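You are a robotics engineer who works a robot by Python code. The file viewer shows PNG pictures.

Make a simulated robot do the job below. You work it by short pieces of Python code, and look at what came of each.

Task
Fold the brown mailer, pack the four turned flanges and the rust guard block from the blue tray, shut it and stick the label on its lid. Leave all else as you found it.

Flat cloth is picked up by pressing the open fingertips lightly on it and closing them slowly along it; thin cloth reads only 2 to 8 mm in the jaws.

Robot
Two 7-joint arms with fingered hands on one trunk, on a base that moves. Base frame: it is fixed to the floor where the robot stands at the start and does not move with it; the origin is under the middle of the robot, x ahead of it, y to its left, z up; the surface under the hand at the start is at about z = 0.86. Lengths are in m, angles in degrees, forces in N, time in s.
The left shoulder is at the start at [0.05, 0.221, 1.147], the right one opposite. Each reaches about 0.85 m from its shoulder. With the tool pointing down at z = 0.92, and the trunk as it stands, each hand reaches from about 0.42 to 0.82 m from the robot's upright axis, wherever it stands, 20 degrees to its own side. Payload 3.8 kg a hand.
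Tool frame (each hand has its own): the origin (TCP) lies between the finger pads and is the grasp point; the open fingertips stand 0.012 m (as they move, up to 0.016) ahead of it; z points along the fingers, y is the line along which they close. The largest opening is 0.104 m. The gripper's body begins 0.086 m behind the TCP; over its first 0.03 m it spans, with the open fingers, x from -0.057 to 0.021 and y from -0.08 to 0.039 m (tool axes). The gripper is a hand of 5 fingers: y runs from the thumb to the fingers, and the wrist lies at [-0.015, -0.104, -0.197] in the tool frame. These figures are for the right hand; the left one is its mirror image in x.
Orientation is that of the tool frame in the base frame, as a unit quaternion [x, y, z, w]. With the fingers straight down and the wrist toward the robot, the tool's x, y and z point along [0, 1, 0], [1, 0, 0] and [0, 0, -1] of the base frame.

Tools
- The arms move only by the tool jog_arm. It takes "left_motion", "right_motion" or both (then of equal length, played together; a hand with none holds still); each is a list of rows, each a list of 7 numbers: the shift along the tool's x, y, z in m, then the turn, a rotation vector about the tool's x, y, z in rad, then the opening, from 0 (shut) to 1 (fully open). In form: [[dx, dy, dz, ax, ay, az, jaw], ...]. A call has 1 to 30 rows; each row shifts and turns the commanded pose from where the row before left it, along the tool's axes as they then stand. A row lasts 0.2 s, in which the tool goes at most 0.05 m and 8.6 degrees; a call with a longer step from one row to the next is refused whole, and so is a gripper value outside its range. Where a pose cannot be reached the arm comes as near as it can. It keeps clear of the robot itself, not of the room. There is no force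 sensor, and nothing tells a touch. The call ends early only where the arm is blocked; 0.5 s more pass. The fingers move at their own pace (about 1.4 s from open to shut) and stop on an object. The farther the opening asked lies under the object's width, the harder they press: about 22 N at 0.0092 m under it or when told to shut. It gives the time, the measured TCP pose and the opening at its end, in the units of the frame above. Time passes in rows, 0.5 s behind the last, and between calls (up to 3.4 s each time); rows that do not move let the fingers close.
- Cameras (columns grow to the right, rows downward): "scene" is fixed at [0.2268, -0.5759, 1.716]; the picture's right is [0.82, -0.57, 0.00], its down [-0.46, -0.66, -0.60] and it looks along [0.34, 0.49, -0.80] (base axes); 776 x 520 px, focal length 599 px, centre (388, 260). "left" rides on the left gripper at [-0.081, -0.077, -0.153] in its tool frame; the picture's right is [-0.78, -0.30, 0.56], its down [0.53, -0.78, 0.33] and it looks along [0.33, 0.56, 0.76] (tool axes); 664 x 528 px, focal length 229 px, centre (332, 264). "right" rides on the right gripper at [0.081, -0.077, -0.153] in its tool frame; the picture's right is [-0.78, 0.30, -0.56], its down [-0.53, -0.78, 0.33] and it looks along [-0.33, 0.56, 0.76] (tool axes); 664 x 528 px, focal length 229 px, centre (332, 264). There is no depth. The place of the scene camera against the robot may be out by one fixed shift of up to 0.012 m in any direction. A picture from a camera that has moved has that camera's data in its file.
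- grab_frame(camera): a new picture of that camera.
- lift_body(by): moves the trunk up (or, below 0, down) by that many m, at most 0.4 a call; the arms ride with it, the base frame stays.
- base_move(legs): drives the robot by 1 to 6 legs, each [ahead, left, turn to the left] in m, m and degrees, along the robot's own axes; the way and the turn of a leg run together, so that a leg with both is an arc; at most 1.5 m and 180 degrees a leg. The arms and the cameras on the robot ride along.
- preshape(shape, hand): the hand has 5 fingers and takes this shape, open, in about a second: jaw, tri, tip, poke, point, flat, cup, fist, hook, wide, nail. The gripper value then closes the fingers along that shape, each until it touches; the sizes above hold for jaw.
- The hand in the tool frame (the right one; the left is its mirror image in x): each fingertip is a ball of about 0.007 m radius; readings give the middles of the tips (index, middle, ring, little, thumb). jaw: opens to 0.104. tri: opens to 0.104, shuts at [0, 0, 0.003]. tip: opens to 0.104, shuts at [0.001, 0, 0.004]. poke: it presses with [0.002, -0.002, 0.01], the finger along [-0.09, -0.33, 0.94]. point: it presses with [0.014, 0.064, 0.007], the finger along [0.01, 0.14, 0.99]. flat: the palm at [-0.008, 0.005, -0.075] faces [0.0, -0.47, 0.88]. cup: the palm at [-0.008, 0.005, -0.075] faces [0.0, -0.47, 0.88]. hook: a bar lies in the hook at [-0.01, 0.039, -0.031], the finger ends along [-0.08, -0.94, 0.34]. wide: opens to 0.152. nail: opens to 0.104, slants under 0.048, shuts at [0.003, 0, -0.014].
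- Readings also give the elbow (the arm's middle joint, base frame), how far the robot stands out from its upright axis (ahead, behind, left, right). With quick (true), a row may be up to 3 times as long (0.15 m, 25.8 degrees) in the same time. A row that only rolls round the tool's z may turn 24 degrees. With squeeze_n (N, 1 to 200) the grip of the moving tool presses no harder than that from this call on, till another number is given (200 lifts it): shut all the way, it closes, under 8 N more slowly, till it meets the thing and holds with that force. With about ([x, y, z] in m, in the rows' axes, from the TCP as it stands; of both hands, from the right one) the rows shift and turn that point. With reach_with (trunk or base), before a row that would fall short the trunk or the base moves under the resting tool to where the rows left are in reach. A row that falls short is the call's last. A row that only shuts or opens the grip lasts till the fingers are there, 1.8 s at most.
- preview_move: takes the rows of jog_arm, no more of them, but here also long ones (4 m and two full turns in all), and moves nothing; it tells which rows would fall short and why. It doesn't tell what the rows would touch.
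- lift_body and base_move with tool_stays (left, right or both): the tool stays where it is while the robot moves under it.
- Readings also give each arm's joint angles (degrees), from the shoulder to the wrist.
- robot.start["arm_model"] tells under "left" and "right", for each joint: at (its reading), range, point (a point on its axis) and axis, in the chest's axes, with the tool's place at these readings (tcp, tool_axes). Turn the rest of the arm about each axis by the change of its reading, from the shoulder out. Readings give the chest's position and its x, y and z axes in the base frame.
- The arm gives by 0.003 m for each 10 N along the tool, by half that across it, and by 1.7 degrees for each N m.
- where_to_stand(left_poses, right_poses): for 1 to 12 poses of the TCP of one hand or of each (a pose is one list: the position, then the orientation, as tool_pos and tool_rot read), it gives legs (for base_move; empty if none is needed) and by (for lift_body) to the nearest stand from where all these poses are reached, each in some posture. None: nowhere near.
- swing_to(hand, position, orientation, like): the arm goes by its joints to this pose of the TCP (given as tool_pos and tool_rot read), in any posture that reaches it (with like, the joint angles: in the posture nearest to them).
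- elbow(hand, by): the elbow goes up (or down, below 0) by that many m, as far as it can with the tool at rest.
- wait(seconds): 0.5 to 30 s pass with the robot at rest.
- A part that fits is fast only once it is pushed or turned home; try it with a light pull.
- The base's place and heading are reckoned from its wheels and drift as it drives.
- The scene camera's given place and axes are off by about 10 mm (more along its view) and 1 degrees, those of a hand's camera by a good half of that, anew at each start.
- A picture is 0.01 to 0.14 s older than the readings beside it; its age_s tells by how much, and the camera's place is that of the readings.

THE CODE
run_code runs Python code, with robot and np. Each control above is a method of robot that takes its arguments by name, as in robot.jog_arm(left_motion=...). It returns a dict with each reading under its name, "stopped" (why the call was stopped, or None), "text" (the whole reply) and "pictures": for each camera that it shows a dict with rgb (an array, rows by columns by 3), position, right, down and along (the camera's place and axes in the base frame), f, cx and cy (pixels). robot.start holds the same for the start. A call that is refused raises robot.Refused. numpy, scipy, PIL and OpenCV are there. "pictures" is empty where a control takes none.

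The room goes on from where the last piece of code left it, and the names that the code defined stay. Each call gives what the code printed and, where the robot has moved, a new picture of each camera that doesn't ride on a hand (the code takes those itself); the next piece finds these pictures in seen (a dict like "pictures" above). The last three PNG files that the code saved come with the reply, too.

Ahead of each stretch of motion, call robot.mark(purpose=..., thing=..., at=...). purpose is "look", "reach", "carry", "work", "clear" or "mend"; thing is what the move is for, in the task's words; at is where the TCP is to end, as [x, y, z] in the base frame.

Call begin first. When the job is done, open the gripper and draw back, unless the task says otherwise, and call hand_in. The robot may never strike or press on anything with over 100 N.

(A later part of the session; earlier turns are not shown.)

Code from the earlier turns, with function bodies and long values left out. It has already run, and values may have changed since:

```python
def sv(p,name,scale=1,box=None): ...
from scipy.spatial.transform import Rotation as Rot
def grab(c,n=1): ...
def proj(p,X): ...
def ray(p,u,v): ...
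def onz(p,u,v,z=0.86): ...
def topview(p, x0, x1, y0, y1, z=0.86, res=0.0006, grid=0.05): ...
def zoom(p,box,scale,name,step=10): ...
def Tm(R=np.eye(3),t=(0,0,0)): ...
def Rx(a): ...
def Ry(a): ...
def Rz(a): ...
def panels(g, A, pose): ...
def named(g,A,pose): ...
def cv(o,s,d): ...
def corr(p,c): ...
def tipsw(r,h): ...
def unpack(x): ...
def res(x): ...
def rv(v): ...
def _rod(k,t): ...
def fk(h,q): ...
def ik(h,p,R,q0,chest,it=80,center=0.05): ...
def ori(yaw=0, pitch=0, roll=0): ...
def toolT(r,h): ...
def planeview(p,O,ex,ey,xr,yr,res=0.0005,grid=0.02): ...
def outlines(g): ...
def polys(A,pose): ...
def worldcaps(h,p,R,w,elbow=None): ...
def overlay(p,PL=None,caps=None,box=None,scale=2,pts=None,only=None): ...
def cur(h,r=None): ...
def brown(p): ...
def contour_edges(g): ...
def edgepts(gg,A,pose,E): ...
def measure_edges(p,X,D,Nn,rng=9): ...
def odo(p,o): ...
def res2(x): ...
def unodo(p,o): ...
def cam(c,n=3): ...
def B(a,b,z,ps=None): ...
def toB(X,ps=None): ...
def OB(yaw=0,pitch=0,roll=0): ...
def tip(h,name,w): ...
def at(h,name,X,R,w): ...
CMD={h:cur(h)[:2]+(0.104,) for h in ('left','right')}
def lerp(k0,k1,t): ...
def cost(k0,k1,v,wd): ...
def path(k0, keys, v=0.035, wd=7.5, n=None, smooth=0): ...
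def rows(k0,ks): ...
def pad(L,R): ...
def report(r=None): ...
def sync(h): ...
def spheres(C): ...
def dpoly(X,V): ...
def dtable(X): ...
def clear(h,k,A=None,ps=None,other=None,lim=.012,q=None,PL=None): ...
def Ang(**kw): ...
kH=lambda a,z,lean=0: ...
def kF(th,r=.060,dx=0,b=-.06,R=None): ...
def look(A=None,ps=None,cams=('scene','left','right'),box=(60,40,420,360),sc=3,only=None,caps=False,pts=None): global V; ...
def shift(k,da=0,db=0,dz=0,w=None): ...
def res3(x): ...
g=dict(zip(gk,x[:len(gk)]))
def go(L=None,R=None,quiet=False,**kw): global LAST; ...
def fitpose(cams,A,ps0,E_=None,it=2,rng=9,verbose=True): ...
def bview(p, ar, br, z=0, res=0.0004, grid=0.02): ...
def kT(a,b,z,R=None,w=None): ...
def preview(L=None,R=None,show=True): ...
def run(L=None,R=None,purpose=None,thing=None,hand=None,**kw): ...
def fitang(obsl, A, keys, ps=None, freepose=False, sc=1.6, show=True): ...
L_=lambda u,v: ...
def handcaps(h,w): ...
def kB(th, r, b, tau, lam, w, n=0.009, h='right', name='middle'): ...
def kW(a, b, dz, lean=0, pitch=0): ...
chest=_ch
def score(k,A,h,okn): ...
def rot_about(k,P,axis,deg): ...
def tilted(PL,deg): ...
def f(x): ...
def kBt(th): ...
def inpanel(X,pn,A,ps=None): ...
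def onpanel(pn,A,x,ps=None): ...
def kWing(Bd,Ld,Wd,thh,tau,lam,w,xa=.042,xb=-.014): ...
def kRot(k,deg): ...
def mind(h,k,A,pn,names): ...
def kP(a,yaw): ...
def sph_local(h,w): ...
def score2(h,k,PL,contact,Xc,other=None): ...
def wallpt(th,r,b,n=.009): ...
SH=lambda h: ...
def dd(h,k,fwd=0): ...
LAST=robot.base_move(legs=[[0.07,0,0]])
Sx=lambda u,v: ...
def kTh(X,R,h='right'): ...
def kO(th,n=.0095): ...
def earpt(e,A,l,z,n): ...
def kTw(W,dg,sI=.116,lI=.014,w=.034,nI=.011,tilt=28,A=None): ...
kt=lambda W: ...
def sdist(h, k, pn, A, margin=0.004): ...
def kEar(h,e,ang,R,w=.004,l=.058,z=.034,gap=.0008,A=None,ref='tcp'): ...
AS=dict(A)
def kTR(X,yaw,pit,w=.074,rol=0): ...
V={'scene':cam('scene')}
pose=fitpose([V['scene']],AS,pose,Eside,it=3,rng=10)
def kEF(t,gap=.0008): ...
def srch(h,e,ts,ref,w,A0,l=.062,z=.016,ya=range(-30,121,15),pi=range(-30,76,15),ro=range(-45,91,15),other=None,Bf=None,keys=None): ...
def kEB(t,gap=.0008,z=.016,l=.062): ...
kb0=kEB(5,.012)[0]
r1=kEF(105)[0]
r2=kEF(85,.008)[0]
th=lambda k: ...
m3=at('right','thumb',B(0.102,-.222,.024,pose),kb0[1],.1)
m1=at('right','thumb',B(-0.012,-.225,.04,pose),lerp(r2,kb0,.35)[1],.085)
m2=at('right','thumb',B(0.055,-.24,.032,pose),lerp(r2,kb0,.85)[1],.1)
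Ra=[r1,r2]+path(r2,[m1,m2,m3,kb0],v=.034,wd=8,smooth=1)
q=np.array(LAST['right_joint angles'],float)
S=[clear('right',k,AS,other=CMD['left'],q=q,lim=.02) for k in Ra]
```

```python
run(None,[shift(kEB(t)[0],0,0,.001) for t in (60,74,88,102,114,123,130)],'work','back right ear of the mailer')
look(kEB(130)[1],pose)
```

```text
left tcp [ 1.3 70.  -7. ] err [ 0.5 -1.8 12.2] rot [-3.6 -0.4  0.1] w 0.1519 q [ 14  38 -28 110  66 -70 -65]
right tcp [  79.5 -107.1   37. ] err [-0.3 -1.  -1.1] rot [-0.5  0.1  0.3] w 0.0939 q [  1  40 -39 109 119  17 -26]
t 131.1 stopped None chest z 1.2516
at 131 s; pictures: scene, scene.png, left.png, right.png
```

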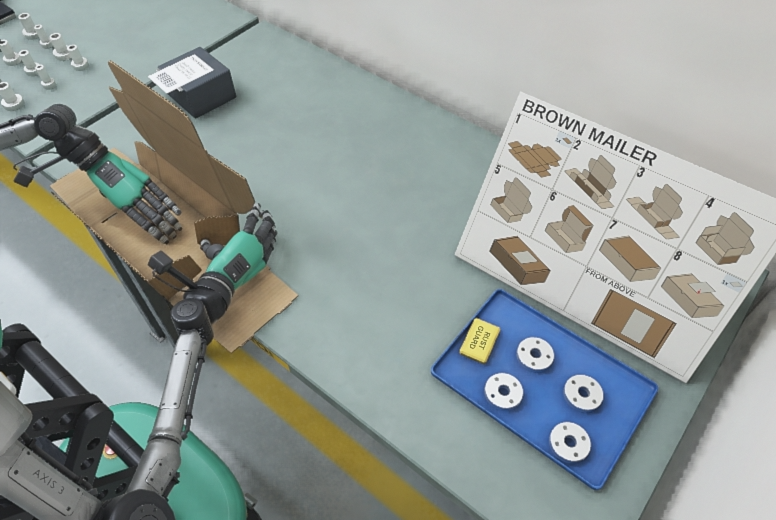

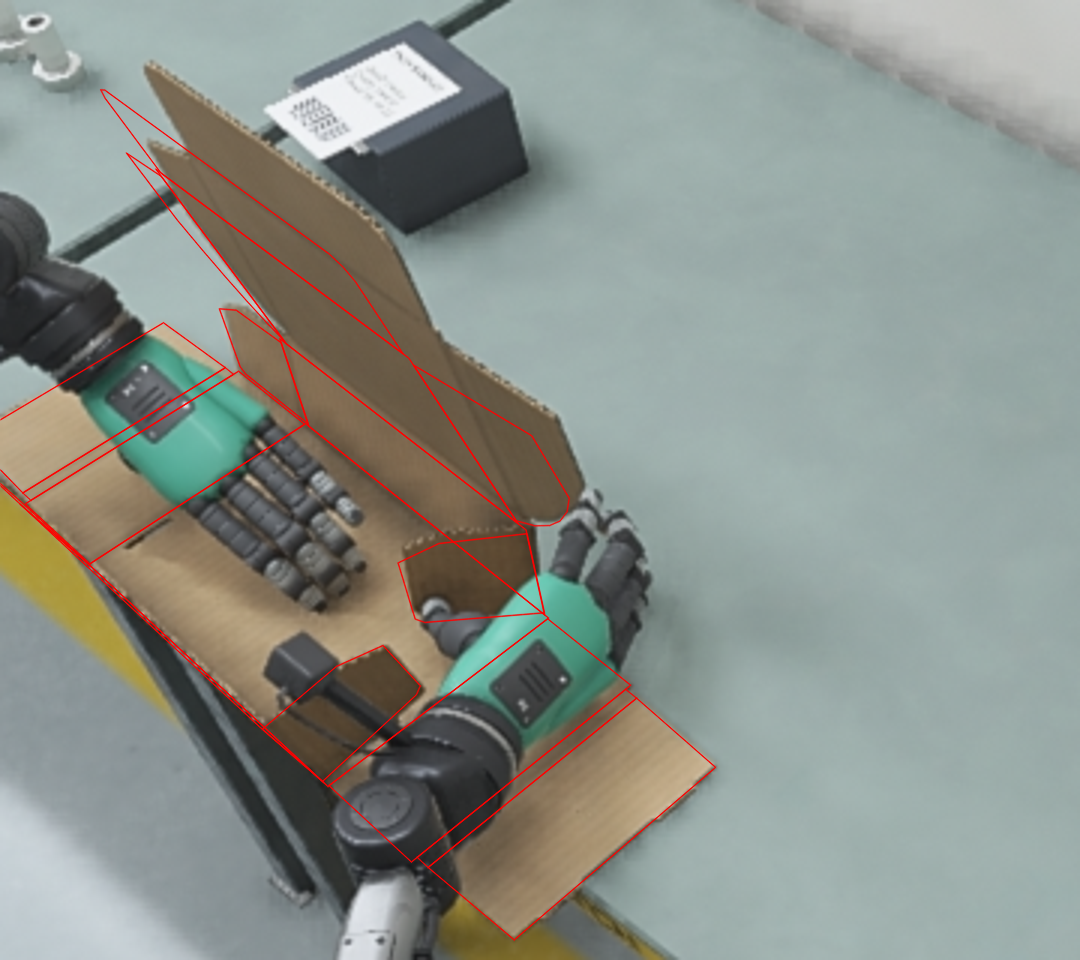

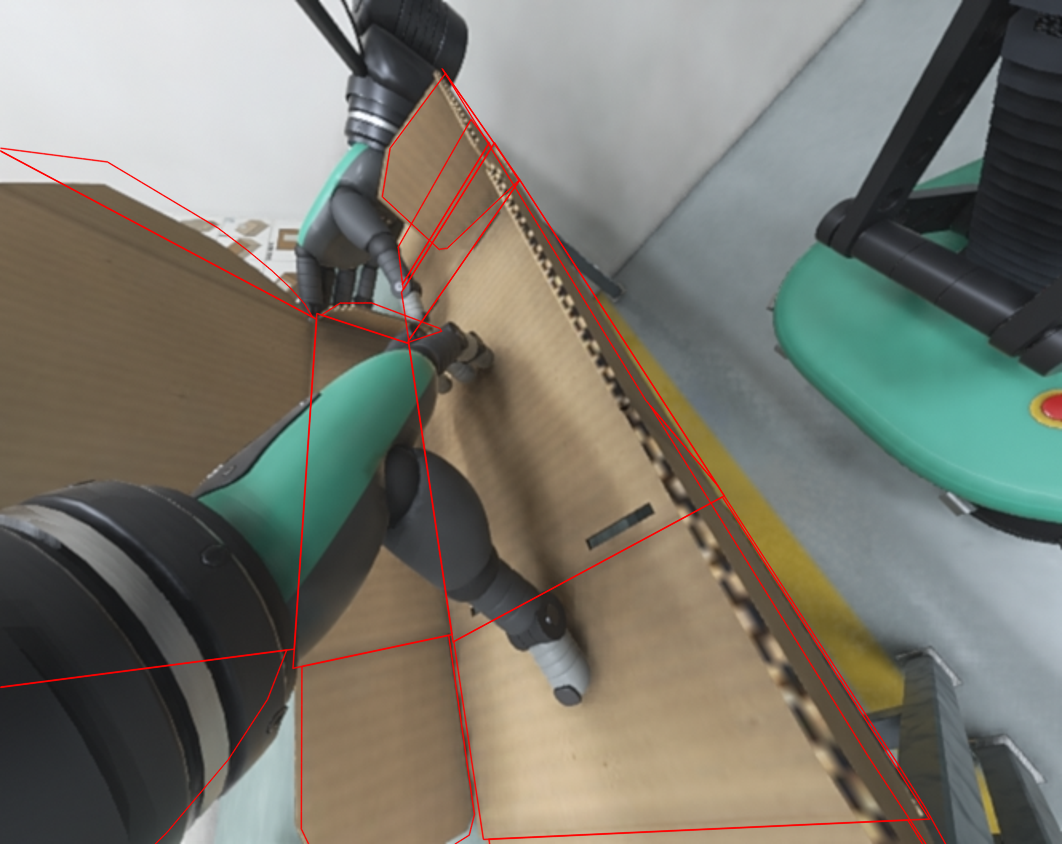

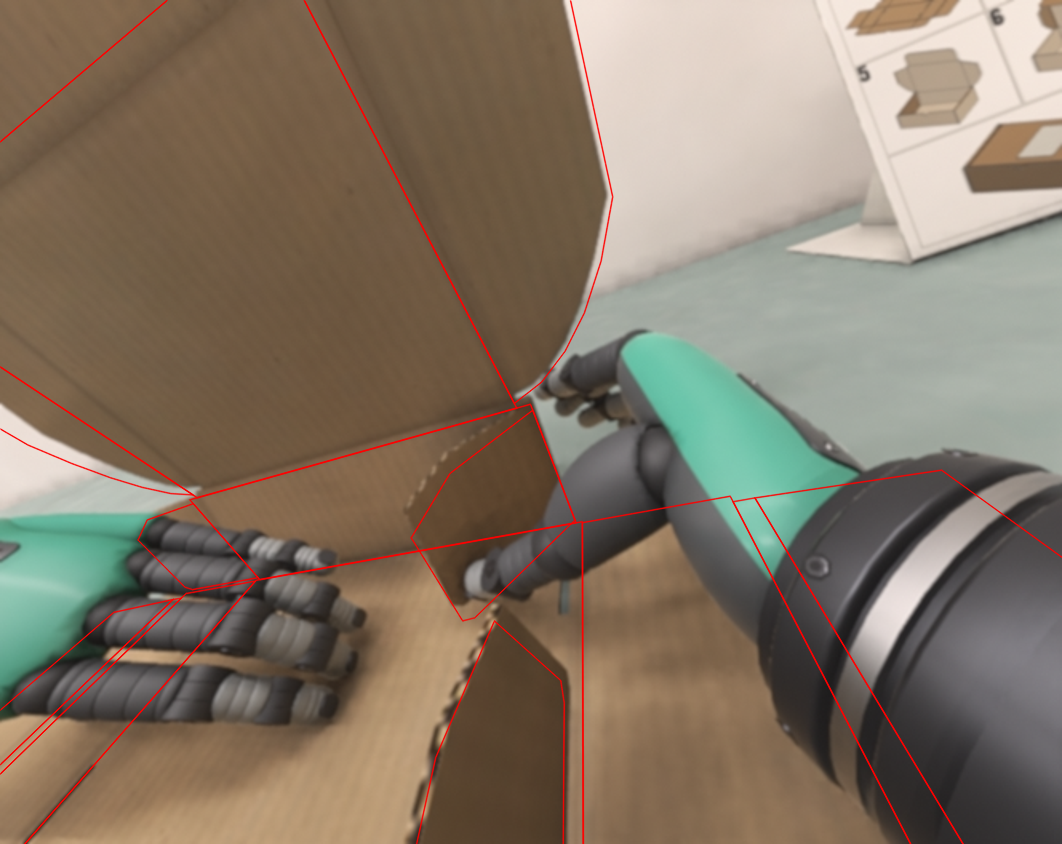

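```python
AS.update(EBR=88,B=85,F=80)
def Aside(S,psi,n='R',A=None):
    A=dict(A or AS); A['S'+n]=S; A['R'+n]=psi/2; A['I'+n]=psi/2; return A
def kSide(h,S,psi,R,w,a,r,ref='thumb',gap=.0008,A=None):
    n='R' if h=='right' else 'L'; s=-1 if n=='R' else 1
    A=Aside(S,psi,n,A); X=onpanel('I'+n,A,(a,s*r,-.0075-gap)); return at(h,ref,X,R,w),A
q0=np.array(LAST['right_joint angles'],float)
for ya in (20,35,50,65,80):
    for pi in (65,75,85,95):
        k,A=kSide('right',0,0,OB(ya,pi),.1,-.056,.054,gap=.003)
        q=np.array([-20,20,0,100,120,-60,-100.]); ik_=ik('right',k[0],k[1],q,chest()); q=ik_[0]
        print(ya,pi,dd('right',k),clear('right',k,A,q=q,lim=.008))
```

```text
20 65 0.381 q[-38, -13, 19, 116, 125, -49, -124] IR:thumb1,-8
20 75 0.414 q[-34, -16, 23, 108, 133, -62, -131] IR:thumb1,-10
20 85 0.448 q[-29, -18, 27, 99, 138, -75, -136] IR:thumb1,-8
20 95 0.483 q[-23, -19, 31, 89, 142, -87, -138] IR:thumb1,-5
35 65 0.401 q[-32, -6, 23, 111, 120, -61, -112] IR:thumb1,-8
35 75 0.432 q[-28, -9, 26, 103, 128, -72, -119] IR:thumb1,-10
35 85 0.465 q[-23, -11, 29, 94, 134, -83, -123] IR:thumb1,-10
35 95 0.498 q[-18, -12, 32, 85, 138, -94, -126] IR:thumb1,-7
50 65 0.427 q[-25, 1, 25, 105, 118, -74, -104] IR:thumb1,-8
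50 75 0.457 q[-21, -1, 27, 97, 125, -83, -110] IR:thumb1,-10
50 85 0.488 q[-17, -3, 29, 88, 131, -92, -114] IR:thumb1,-10
50 95 0.519 q[-12, -4, 31, 78, 137, -101, -116] IR:thumb1,-6
65 65 0.458 q[-18, 10, 22, 96, 120, -85, -100] IR:thumb1,-8
65 75 0.486 q[-15, 8, 23, 88, 126, -92, -105] IR:thumb1,-10
65 85 0.515 q[-11, 6, 25, 79, 132, -100, -108] IR:thumb1,-8
65 95 0.543 q[-6, 4, 26, 69, 137, -108, -110] IR:thumb1,-5
80 65 0.49 q[-10, 20, 14, 87, 124, -93, -100] IR:thumb1,-8
80 75 0.517 q[-7, 17, 15, 79, 130, -101, -103] IR:thumb1,-10
80 85 0.544 q[-3, 15, 16, 69, 135, -108, -104] IR:thumb1,-8
80 95 0.57 q[1, 14, 14, 58, 142, -115, -107] IR:thumb1,-5 table:palm,5
at 131 s; pictures: none, as the robot has not moved
```

```python
for w in (.104,.06,.01):
    print(w,[(n,(a*1000).round().tolist(),(b*1000).round().tolist(),r) for n,a,b,r in handcaps('right',w) if n.startswith(('thumb','index','palm'))])
sv(overlay(V['right'],None,worldcaps('right',*cur('right'))[:-0 or None],(250,150,520,450),3.5),'a.png')
```

```text
0.104 [('index1', [12.0, 27.0, -76.0], [9.0, 50.0, -31.0], 0.0095), ('index2', [9.0, 50.0, -31.0], [6.0, 56.0, -9.0], 0.0085), ('index3', [6.0, 56.0, -9.0], [6.0, 59.0, 4.0], 0.007), ('thumb0', [0.0, -25.0, -85.0], [0.0, -34.0, -54.0], 0.016), ('thumb1', [0.0, -34.0, -54.0], [0.0, -52.0, -15.0], 0.0105), ('thumb3', [0.0, -52.0, -15.0], [0.0, -59.0, 2.0], 0.007), ('palm', [-1.0, -45.0, -119.0], [8.0, 20.0, -80.0], 0.016), ('palm', [-16.0, -45.0, -119.0], [-16.0, 20.0, -80.0], 0.016), ('palm', [-31.0, -45.0, -119.0], [-42.0, 20.0, -80.0], 0.016)]
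0.06 [('index1', [12.0, 27.0, -76.0], [9.0, 41.0, -31.0], 0.0095), ('index2', [9.0, 41.0, -31.0], [6.0, 39.0, -9.0], 0.0085), ('index3', [6.0, 39.0, -9.0], [6.0, 37.0, 4.0], 0.007), ('thumb0', [0.0, -25.0, -85.0], [0.0, -28.0, -54.0], 0.016), ('thumb1', [0.0, -28.0, -54.0], [0.0, -35.0, -15.0], 0.0105), ('thumb3', [0.0, -35.0, -15.0], [0.0, -37.0, 2.0], 0.007), ('palm', [-1.0, -45.0, -119.0], [8.0, 20.0, -80.0], 0.016), ('palm', [-16.0, -45.0, -119.0], [-16.0, 20.0, -80.0], 0.016), ('palm', [-31.0, -45.0, -119.0], [-42.0, 20.0, -80.0], 0.016)]
0.01 [('index1', [12.0, 27.0, -76.0], [9.0, 30.0, -31.0], 0.0095), ('index2', [9.0, 30.0, -31.0], [6.0, 20.0, -9.0], 0.0085), ('index3', [6.0, 20.0, -9.0], [6.0, 12.0, 4.0], 0.007), ('thumb0', [0.0, -25.0, -85.0], [0.0, -22.0, -54.0], 0.016), ('thumb1', [0.0, -22.0, -54.0], [0.0, -15.0, -15.0], 0.0105), ('thumb3', [0.0, -15.0, -15.0], [0.0, -12.0, 2.0], 0.007), ('palm', [-1.0, -45.0, -119.0], [8.0, 20.0, -80.0], 0.016), ('palm', [-16.0, -45.0, -119.0], [-16.0, 20.0, -80.0], 0.016), ('palm', [-31.0, -45.0, -119.0], [-42.0, 20.0, -80.0], 0.016)]
at 131 s; pictures: a.png
```

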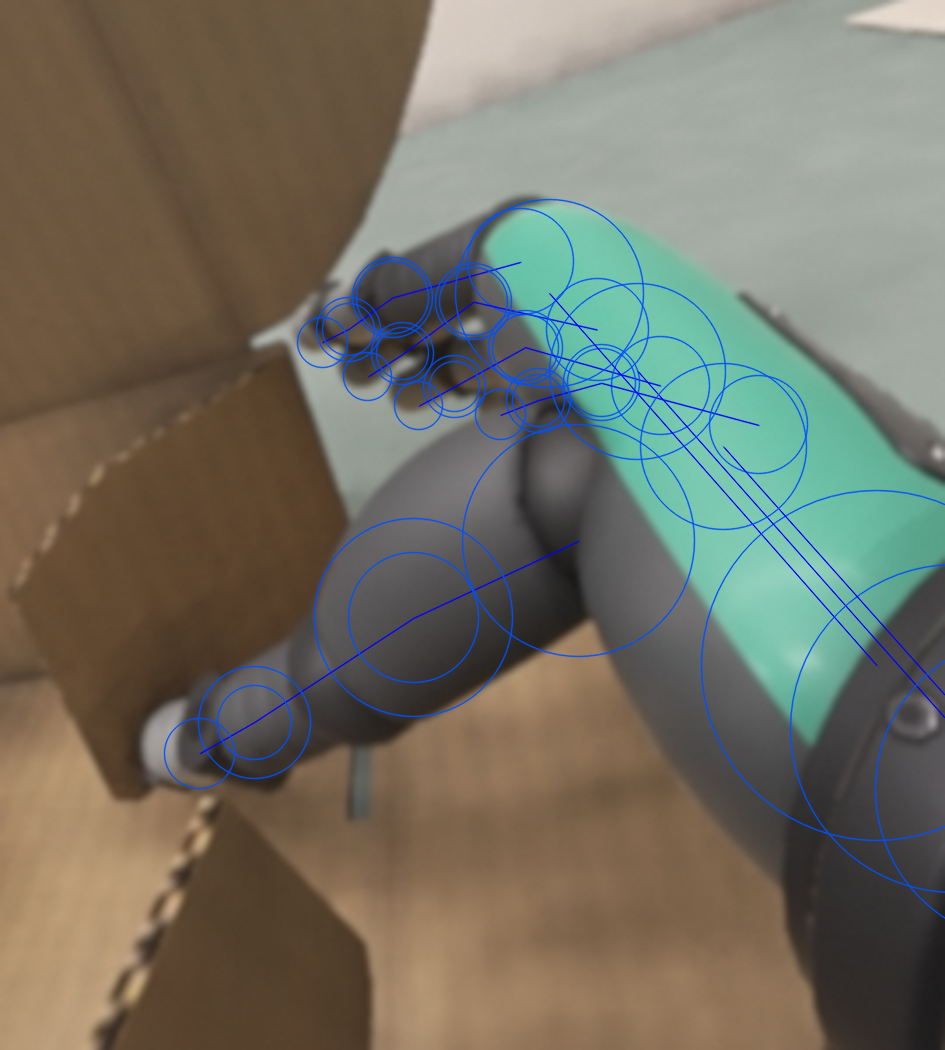

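```python
def kS1(h,S,psi,ya,pi,w,a,r,gap=.0008):
    s=1 if h=='right' else -1; n='R' if h=='right' else 'L'
    k,A=kSide(h,S,psi,OB(s*ya,pi),w,a,r,gap=gap); nn=panels(g,A,pose)['I'+n][:3,2]
    d,nm=sdist(h,k,'I'+n,A); return (k[0]+nn*(d-gap),k[1],w),A,nm
S1=np.array([ # S psi yaw pitch r
 [0,0,55,88,.056],[10,12,57,87,.056],[25,18,60,84,.055],[40,20,63,80,.054],[55,22,66,76,.053],[70,24,69,72,.052],[85,26,72,68,.051],[91,35,75,64,.050],[91,50,78,60,.049],[91,65,80,56,.048],[91,80,82,52,.047],[91,92,84,48,.046]])
q=np.array([-15,2,25,85,130,-95,-110.])
for S,psi,ya,pi,r in S1:
    k,A,nm=kS1('right',S,psi,ya,pi,.06,-.054,r); print(S,psi,nm,th(k),clear('right',k,A,other=CMD['left'],q=q,lim=.012))
```

```text
0.0 0.0 middle2 [ -54. -264.  -90.] q[0, 6, 27, 45, 128, -111, -130] IR:middle2,1 table:little3,-6
10.0 12.0 index3 [ -54. -286.  -33.] q[-7, 5, 30, 66, 131, -105, -116] IR:index3,0
25.0 18.0 thumb3 [ -54. -245.   69.] q[-18, 0, 26, 99, 131, -89, -101] IR:thumb3,1
40.0 20.0 thumb3 [ -54. -221.   99.] q[-20, 2, 23, 108, 128, -83, -96] IR:thumb3,1
55.0 22.0 thumb3 [ -54. -190.  120.] q[-21, 4, 18, 115, 123, -77, -91] IR:thumb3,1
70.0 24.0 thumb3 [ -54. -154.  133.] q[-20, 6, 12, 120, 118, -72, -87] IR:thumb3,1
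85.0 26.0 thumb3 [ -54. -117.  135.] q[-18, 9, 6, 122, 112, -67, -83] IR:thumb3,1
91.0 35.0 thumb3 [-54. -96. 129.] q[-15, 12, 1, 122, 108, -64, -80] IR:thumb3,1
91.0 50.0 thumb3 [-54. -85. 121.] q[-12, 15, -3, 121, 105, -64, -77] IR:thumb3,1
91.0 65.0 thumb3 [-54. -76. 110.] q[-10, 18, -6, 120, 102, -63, -75] IR:thumb3,1
91.0 80.0 thumb3 [-54. -70.  97.] q[-7, 20, -10, 119, 99, -62, -73] IR:thumb3,1
91.0 92.0 thumb3 [-54. -69.  87.] q[-4, 23, -13, 118, 97, -62, -71] IR:thumb3,1
at 131 s; pictures: none, as the robot has not moved
```

```python
def sdist(h,k,pn,A,names=None):
    X,r,nm=sph_local(h,k[2]); X=X@k[1].T+k[0]; T=panels(g,A,pose)[pn]; Y=(X-T[:3,3])@T[:3,:3]
    Vp=polys(A,pose)[pn]; inpl=dpoly(X-np.outer(Y[:,2],T[:3,2]),Vp)
    m=inpl<r
    if names: m&=np.array([n.startswith(names) for n in nm])
    d=np.where(m,-Y[:,2]-np.sqrt(np.maximum(r*r-inpl**2,0)),1); j=d.argmin(); return d[j],nm[j]
def kS1(h,S,psi,ya,pi,w,a,r,gap=.0008):
    s=1 if h=='right' else -1; n='R' if h=='right' else 'L'
    k,A=kSide(h,S,psi,OB(s*ya,pi),w,a,r,gap=gap); nn=panels(g,A,pose)['I'+n][:3,2]
    d,nm=sdist(h,k,'I'+n,A,('thumb',)); return (k[0]+nn*(d-gap),k[1],w),A,nm
q=np.array([-15,2,25,85,130,-95,-110.])
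for S,psi,ya,pi,r in S1[:3]:
    k,A,nm=kS1('right',S,psi,ya,pi,.06,-.054,r); print(S,psi,nm,th(k),clear('right',k,A,other=CMD['left'],q=q,lim=.022))
k0=kS1('right',*S1[0,:4],.06,-.054,.056,gap=.005)[0]
zt=k0[1][:,2]*[1,1,0]; zt/=np.linalg.norm(zt)
kp=(k0[0]-zt*.04+[0,0,-.002],k0[1],.06)
r1=kEB(108)[0]; r2=kEB(86,.01)[0]
m1=at('right','thumb',B(-.005,-.20,.045,pose),lerp(r2,kp,.2)[1],.085)
m2=at('right','thumb',B(-.05,-.30,.04,pose),lerp(r2,kp,.75)[1],.065)
m3=at('right','thumb',B(-.078,-.305,-.008,pose),kp[1],.06)
Ra=[r1,r2]+path(r2,[m1,m2,m3,kp,k0],v=.035,wd=8,smooth=1)
q=np.array(LAST['right_joint angles'],float)
for k in Ra: print(th(k),clear('right',k,AS,other=CMD['left'],q=q,lim=.02))
preview(None,Ra)
```

```text
0.0 0.0 thumb1 [ -54. -264.  -14.] q[-11, 1, 28, 75, 133, -100, -116] IR:thumb1,1 table:thumb3,18
10.0 12.0 thumb1 [ -54. -262.   28.] q[-15, 0, 28, 87, 133, -95, -108] IR:thumb1,1
25.0 18.0 thumb3 [ -54. -245.   69.] q[-18, 1, 26, 99, 131, -89, -101] IR:thumb3,1
[  20. -108.   20.] q[1, 45, -37, 108, 110, 9, -14] base:thumb3,13 EFR:thumb1,19 EBR:thumb1,-9 SR:thumb3,18 WR:index1,17 table:thumb3,14
[  21. -141.   19.] q[-7, 31, -13, 104, 101, -22, -18] base:thumb3,19 EBR:thumb3,12 SR:thumb3,12 table:thumb3,14
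[   9. -167.   30.] q[-14, 23, -2, 107, 104, -30, -30] 
[  -2. -192.   38.] q[-18, 16, 7, 109, 107, -40, -41] 
[ -12. -215.   40.] q[-20, 9, 15, 108, 111, -50, -52] 
[ -22. -236.   40.] q[-20, 4, 21, 106, 115, -59, -63] 
[ -30. -256.   39.] q[-20, 1, 26, 103, 119, -67, -72] 
[ -39. -275.   39.] q[-18, 0, 30, 99, 123, -75, -79] 
[ -49. -290.   32.] q[-17, -1, 33, 94, 127, -83, -88] 
[ -59. -302.   24.] q[-15, 0, 35, 88, 130, -91, -96] 
[ -71. -304.    3.] q[-14, 1, 34, 80, 133, -100, -106] IR:thumb3,19
[ -73. -292.  -19.] q[-12, 2, 32, 73, 133, -104, -114] IR:thumb3,17
[ -54. -264.  -19.] q[-10, 1, 29, 74, 132, -101, -116] IR:thumb1,5 table:thumb3,18
preview(13 rows): every row is in reach
at 131 s; pictures: scene
```

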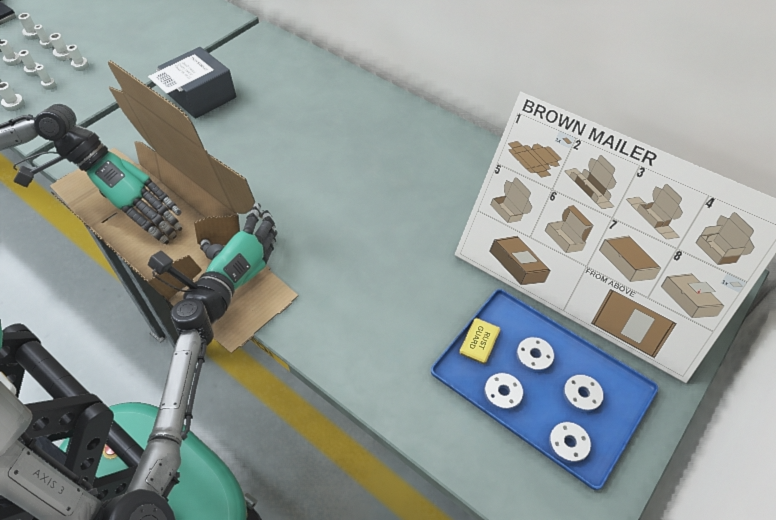

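```python
run(None,Ra,'reach','right side wall of the mailer')
look(AS,pose)
```

```text
Traceback (most recent call last):
  File "code83", line 1, in <module>
    run(None,Ra,'reach','right side wall of the mailer')
    ~~~^^^^^^^^^^^^^^^^^^^^^^^^^^^^^^^^^^^^^^^^^^^^^^^^^
  File "code24", line 12, in run
    return go(L,R,**kw)
  File "code17", line 10, in go
    LAST=robot.jog_arm(**a)
Refused: row 2 steps farther than a row can; nothing moved
at 131 s; pictures: scene
```

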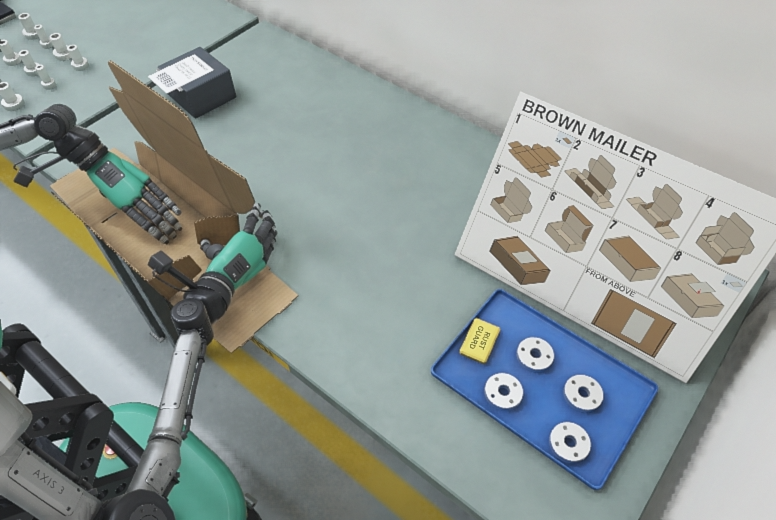

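```python
def dens(k0,K):
    o=[]
    for k in K:
        n=int(np.ceil(max(np.linalg.norm(k[0]-k0[0])/.049,np.degrees(Rot.from_matrix(k0[1].T@k[1]).magnitude())/8.5,1e-6)))
        o+=[lerp(k0,k,(i+1)/n) for i in range(n)]; k0=k
    return o
Ra=dens(CMD['right'],Ra)
run(None,Ra,'reach','right side wall of the mailer')
look(AS,pose)
```

```text
left tcp [ 1.9 69.6 -7.8] err [ 1.  -2.2 11.4] rot [-3.4 -0.3 -0.2] w 0.1519 q [ 14  38 -28 110  66 -70 -65]
right tcp [ -56.8 -264.9   21. ] err [-2.4 -0.3  2.6] rot [-0.1 -0.3  0.3] w 0.0641 q [ -13    6   22   74  139  -97 -120]
t 134.4 stopped None chest z 1.2513
at 134 s; pictures: scene, scene.png, left.png, right.png
```

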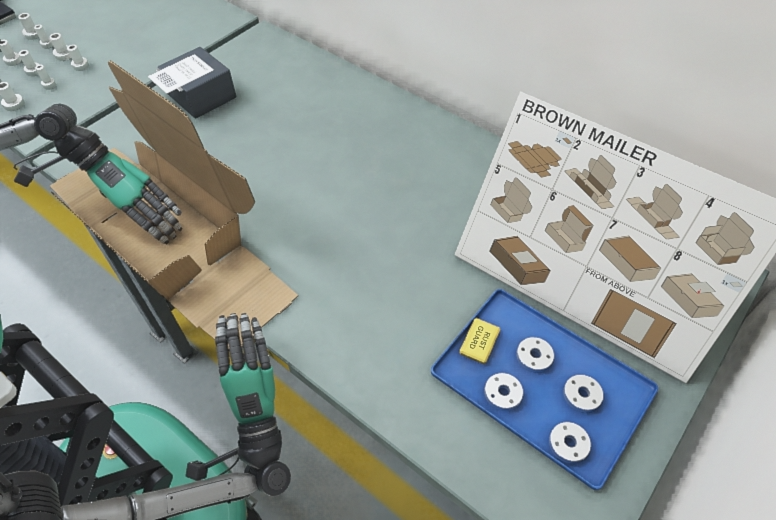

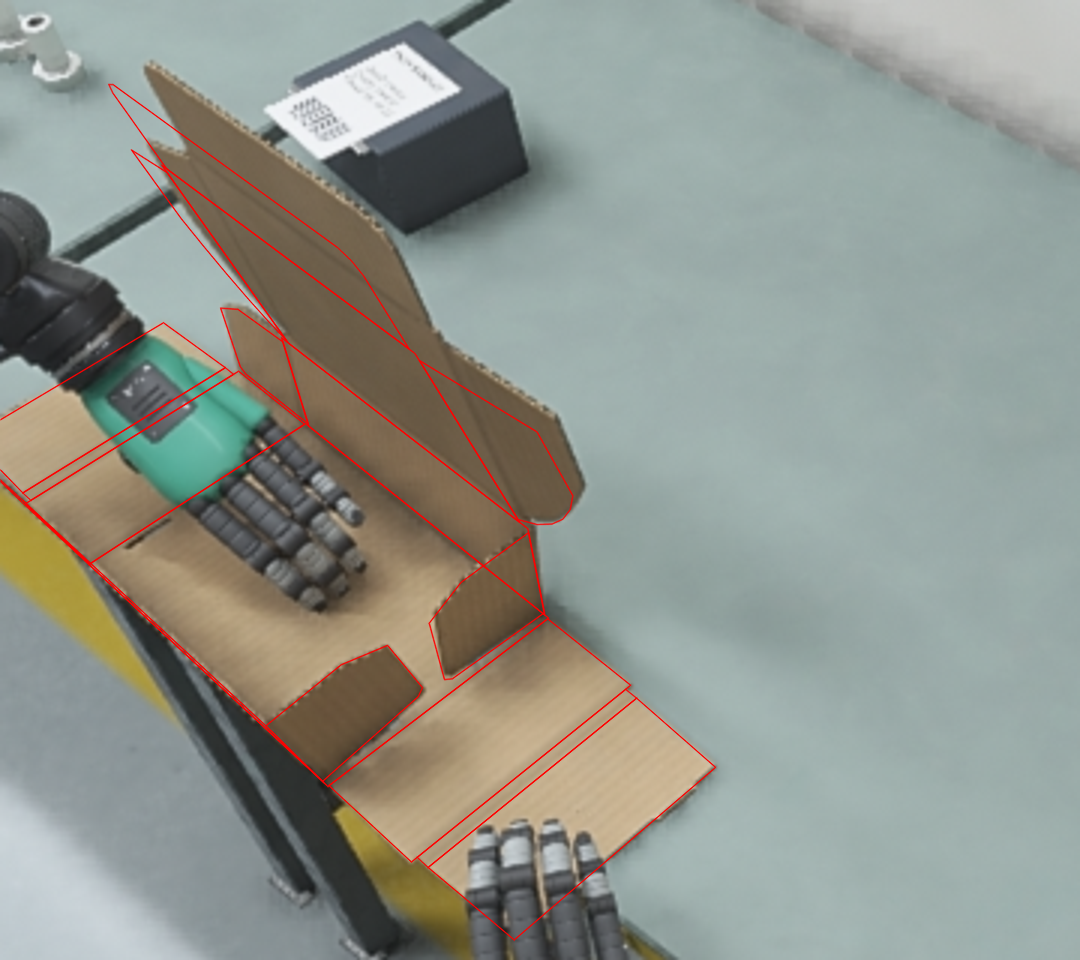

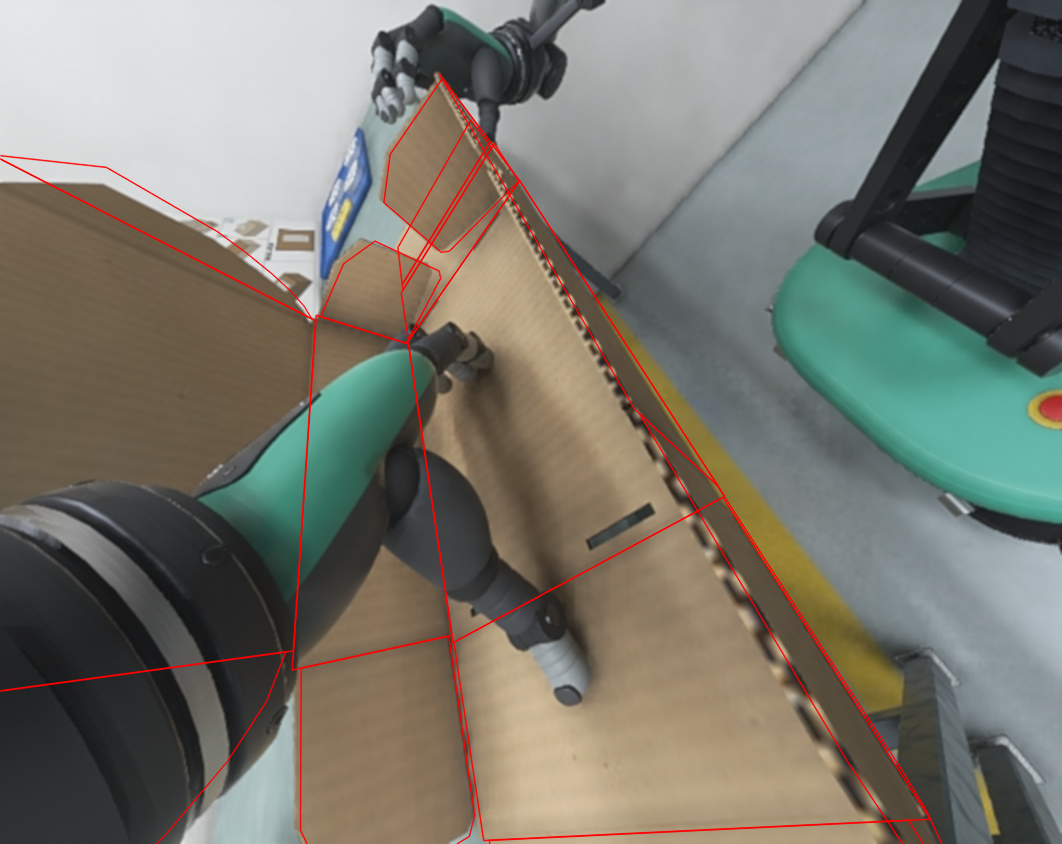

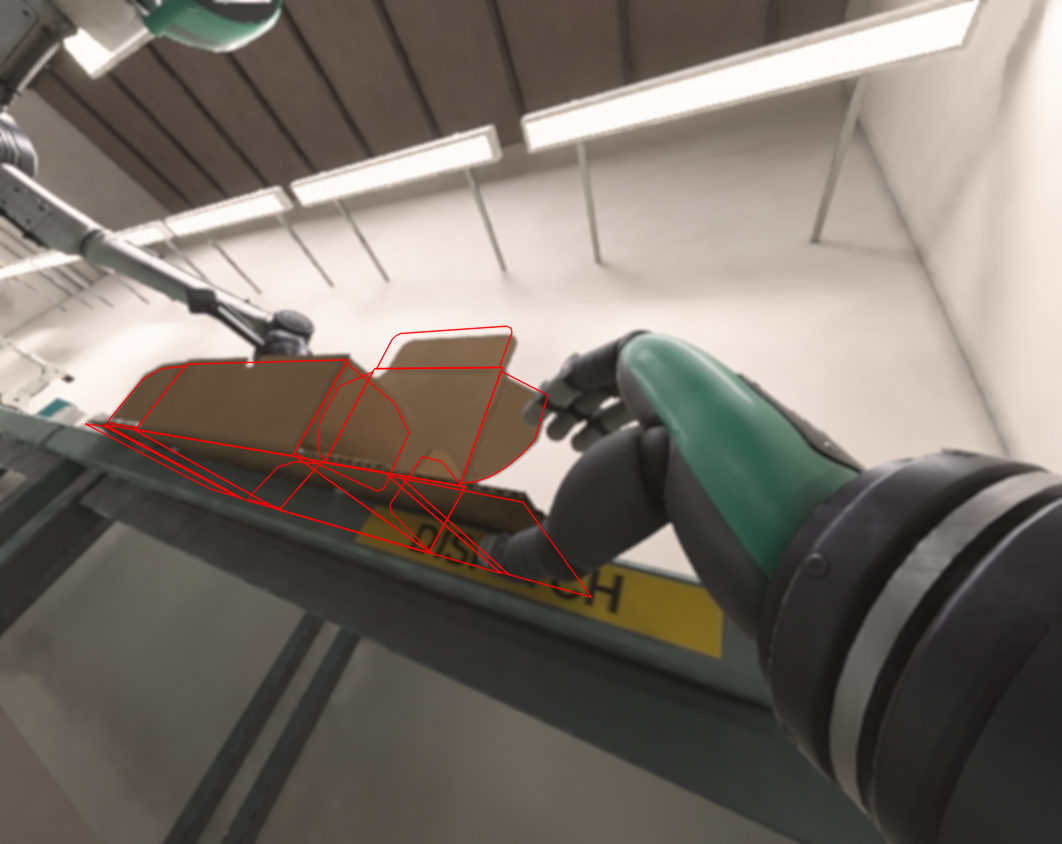

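```python
AS.update(B=83,LID=11,EFR=87)
K1=[kS1('right',S,psi,ya,pi,.06,-.053,r) for S,psi,ya,pi,r in S1]
run(None,dens(CMD['right'],[lerp(K1[0][0],K1[1][0],.3)]+[k[0] for k in K1[1:7]]),'work','right side wall of the mailer')
look(K1[6][1],pose)
```

```text
left tcp [ 2.  69.5 -8. ] err [ 1.2 -2.3 11.2] rot [-3.6 -0.4 -0.1] w 0.1519 q [ 14  38 -28 110  66 -70 -65]
right tcp [ -50.5 -108.   172.7] err [-1.2 -2.   2.9] rot [-0.5 -0.   0.1] w 0.0595 q [-19  17   3 123 118 -61 -86]
t 136.2 stopped None chest z 1.2512
at 136 s; pictures: scene, scene.png, left.png, right.png
```

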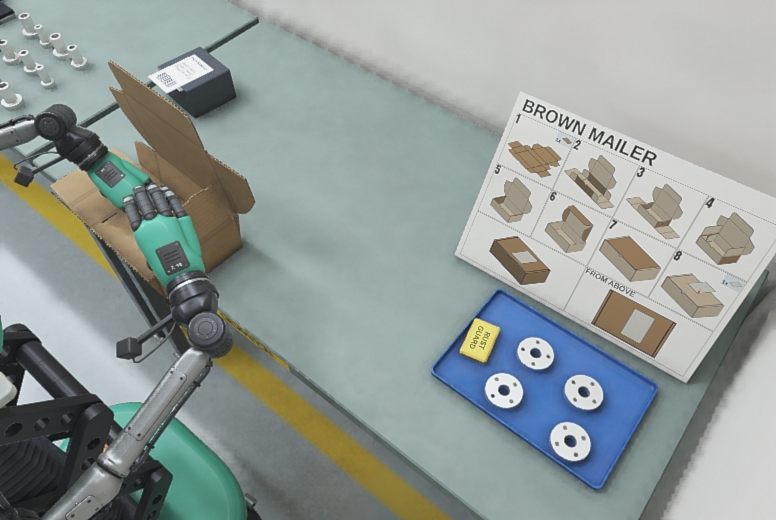

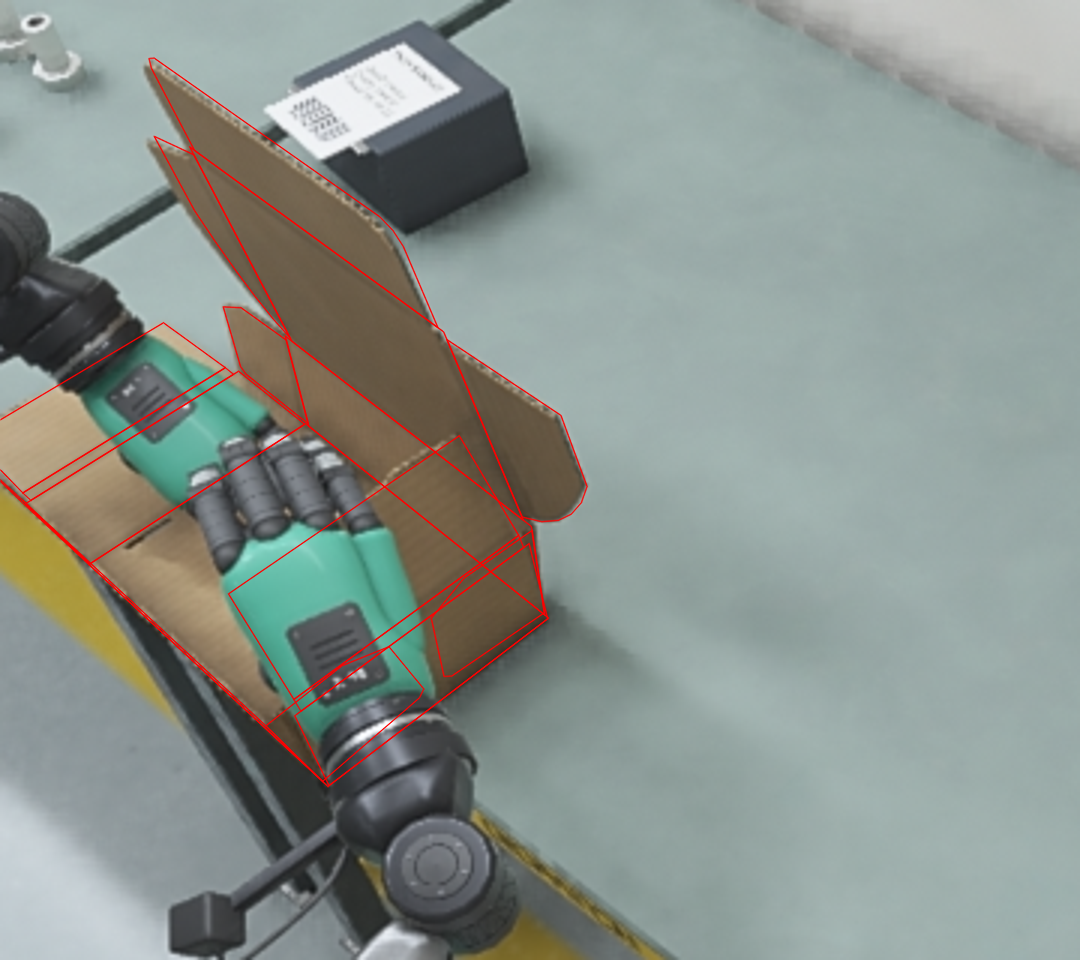

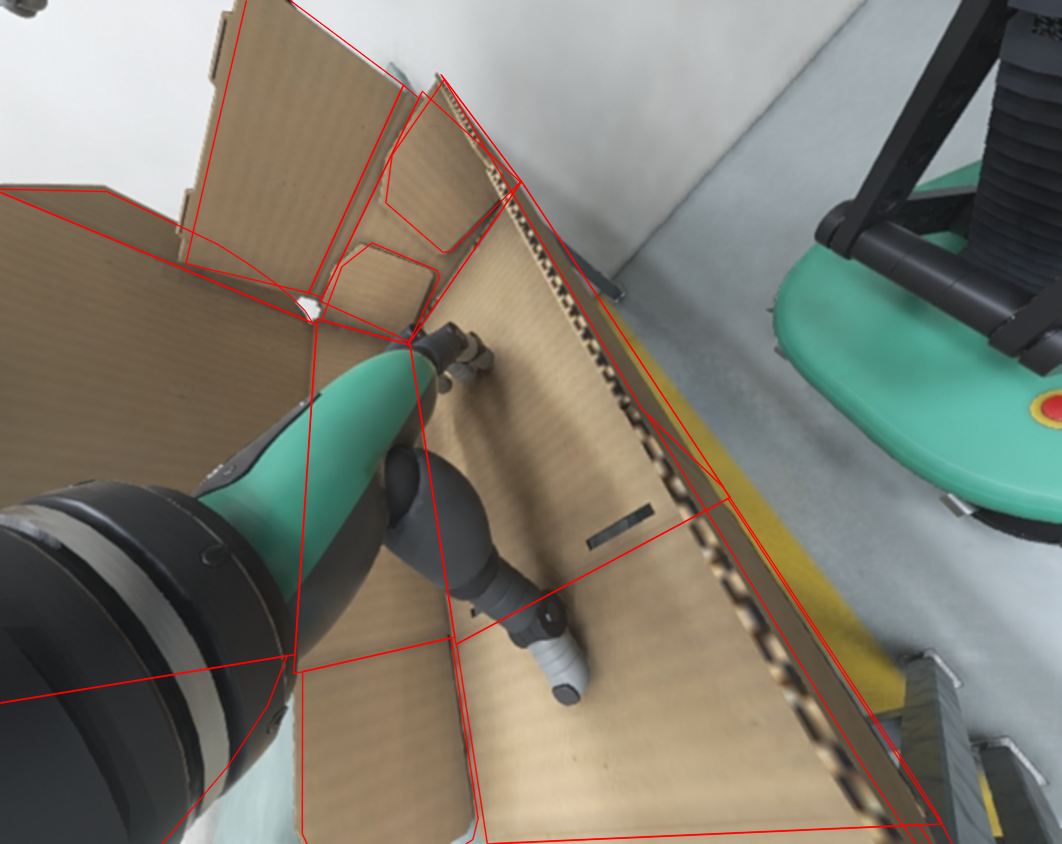

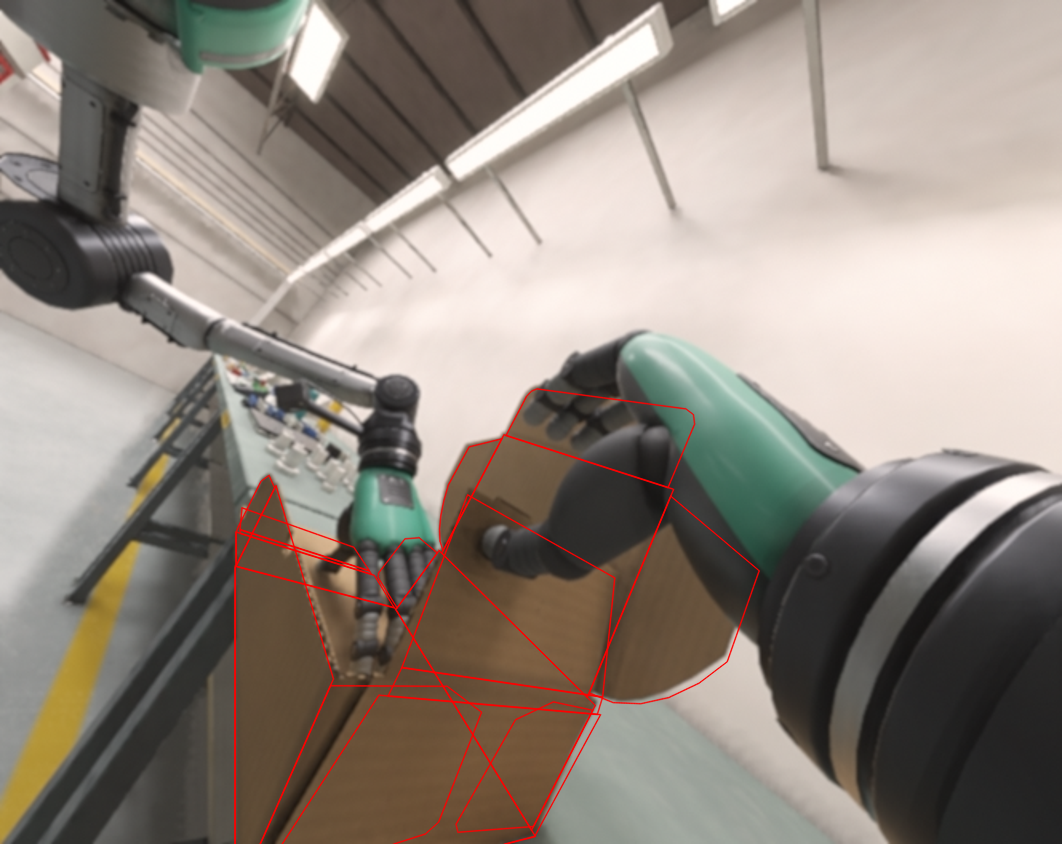

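```python
run(None,dens(CMD['right'],[shift(k[0],0,0,-.002) for k in K1[7:]]),'work','right side wall of the mailer')
look(K1[-1][1],pose)
```

```text
left tcp [ 1.9 69.3 -8.1] err [ 1.  -2.5 11.1] rot [-3.7 -0.3 -0.1] w 0.1518 q [ 14  38 -28 110  67 -70 -65]
right tcp [-51.3 -47.1 114.3] err [-0.7 -1.6  0.4] rot [-0.2 -0.   0.4] w 0.0581 q [ -3  26 -15 118 100 -59 -71]
t 137.7 stopped None chest z 1.2511
at 138 s; pictures: scene, scene.png, left.png, right.png
```

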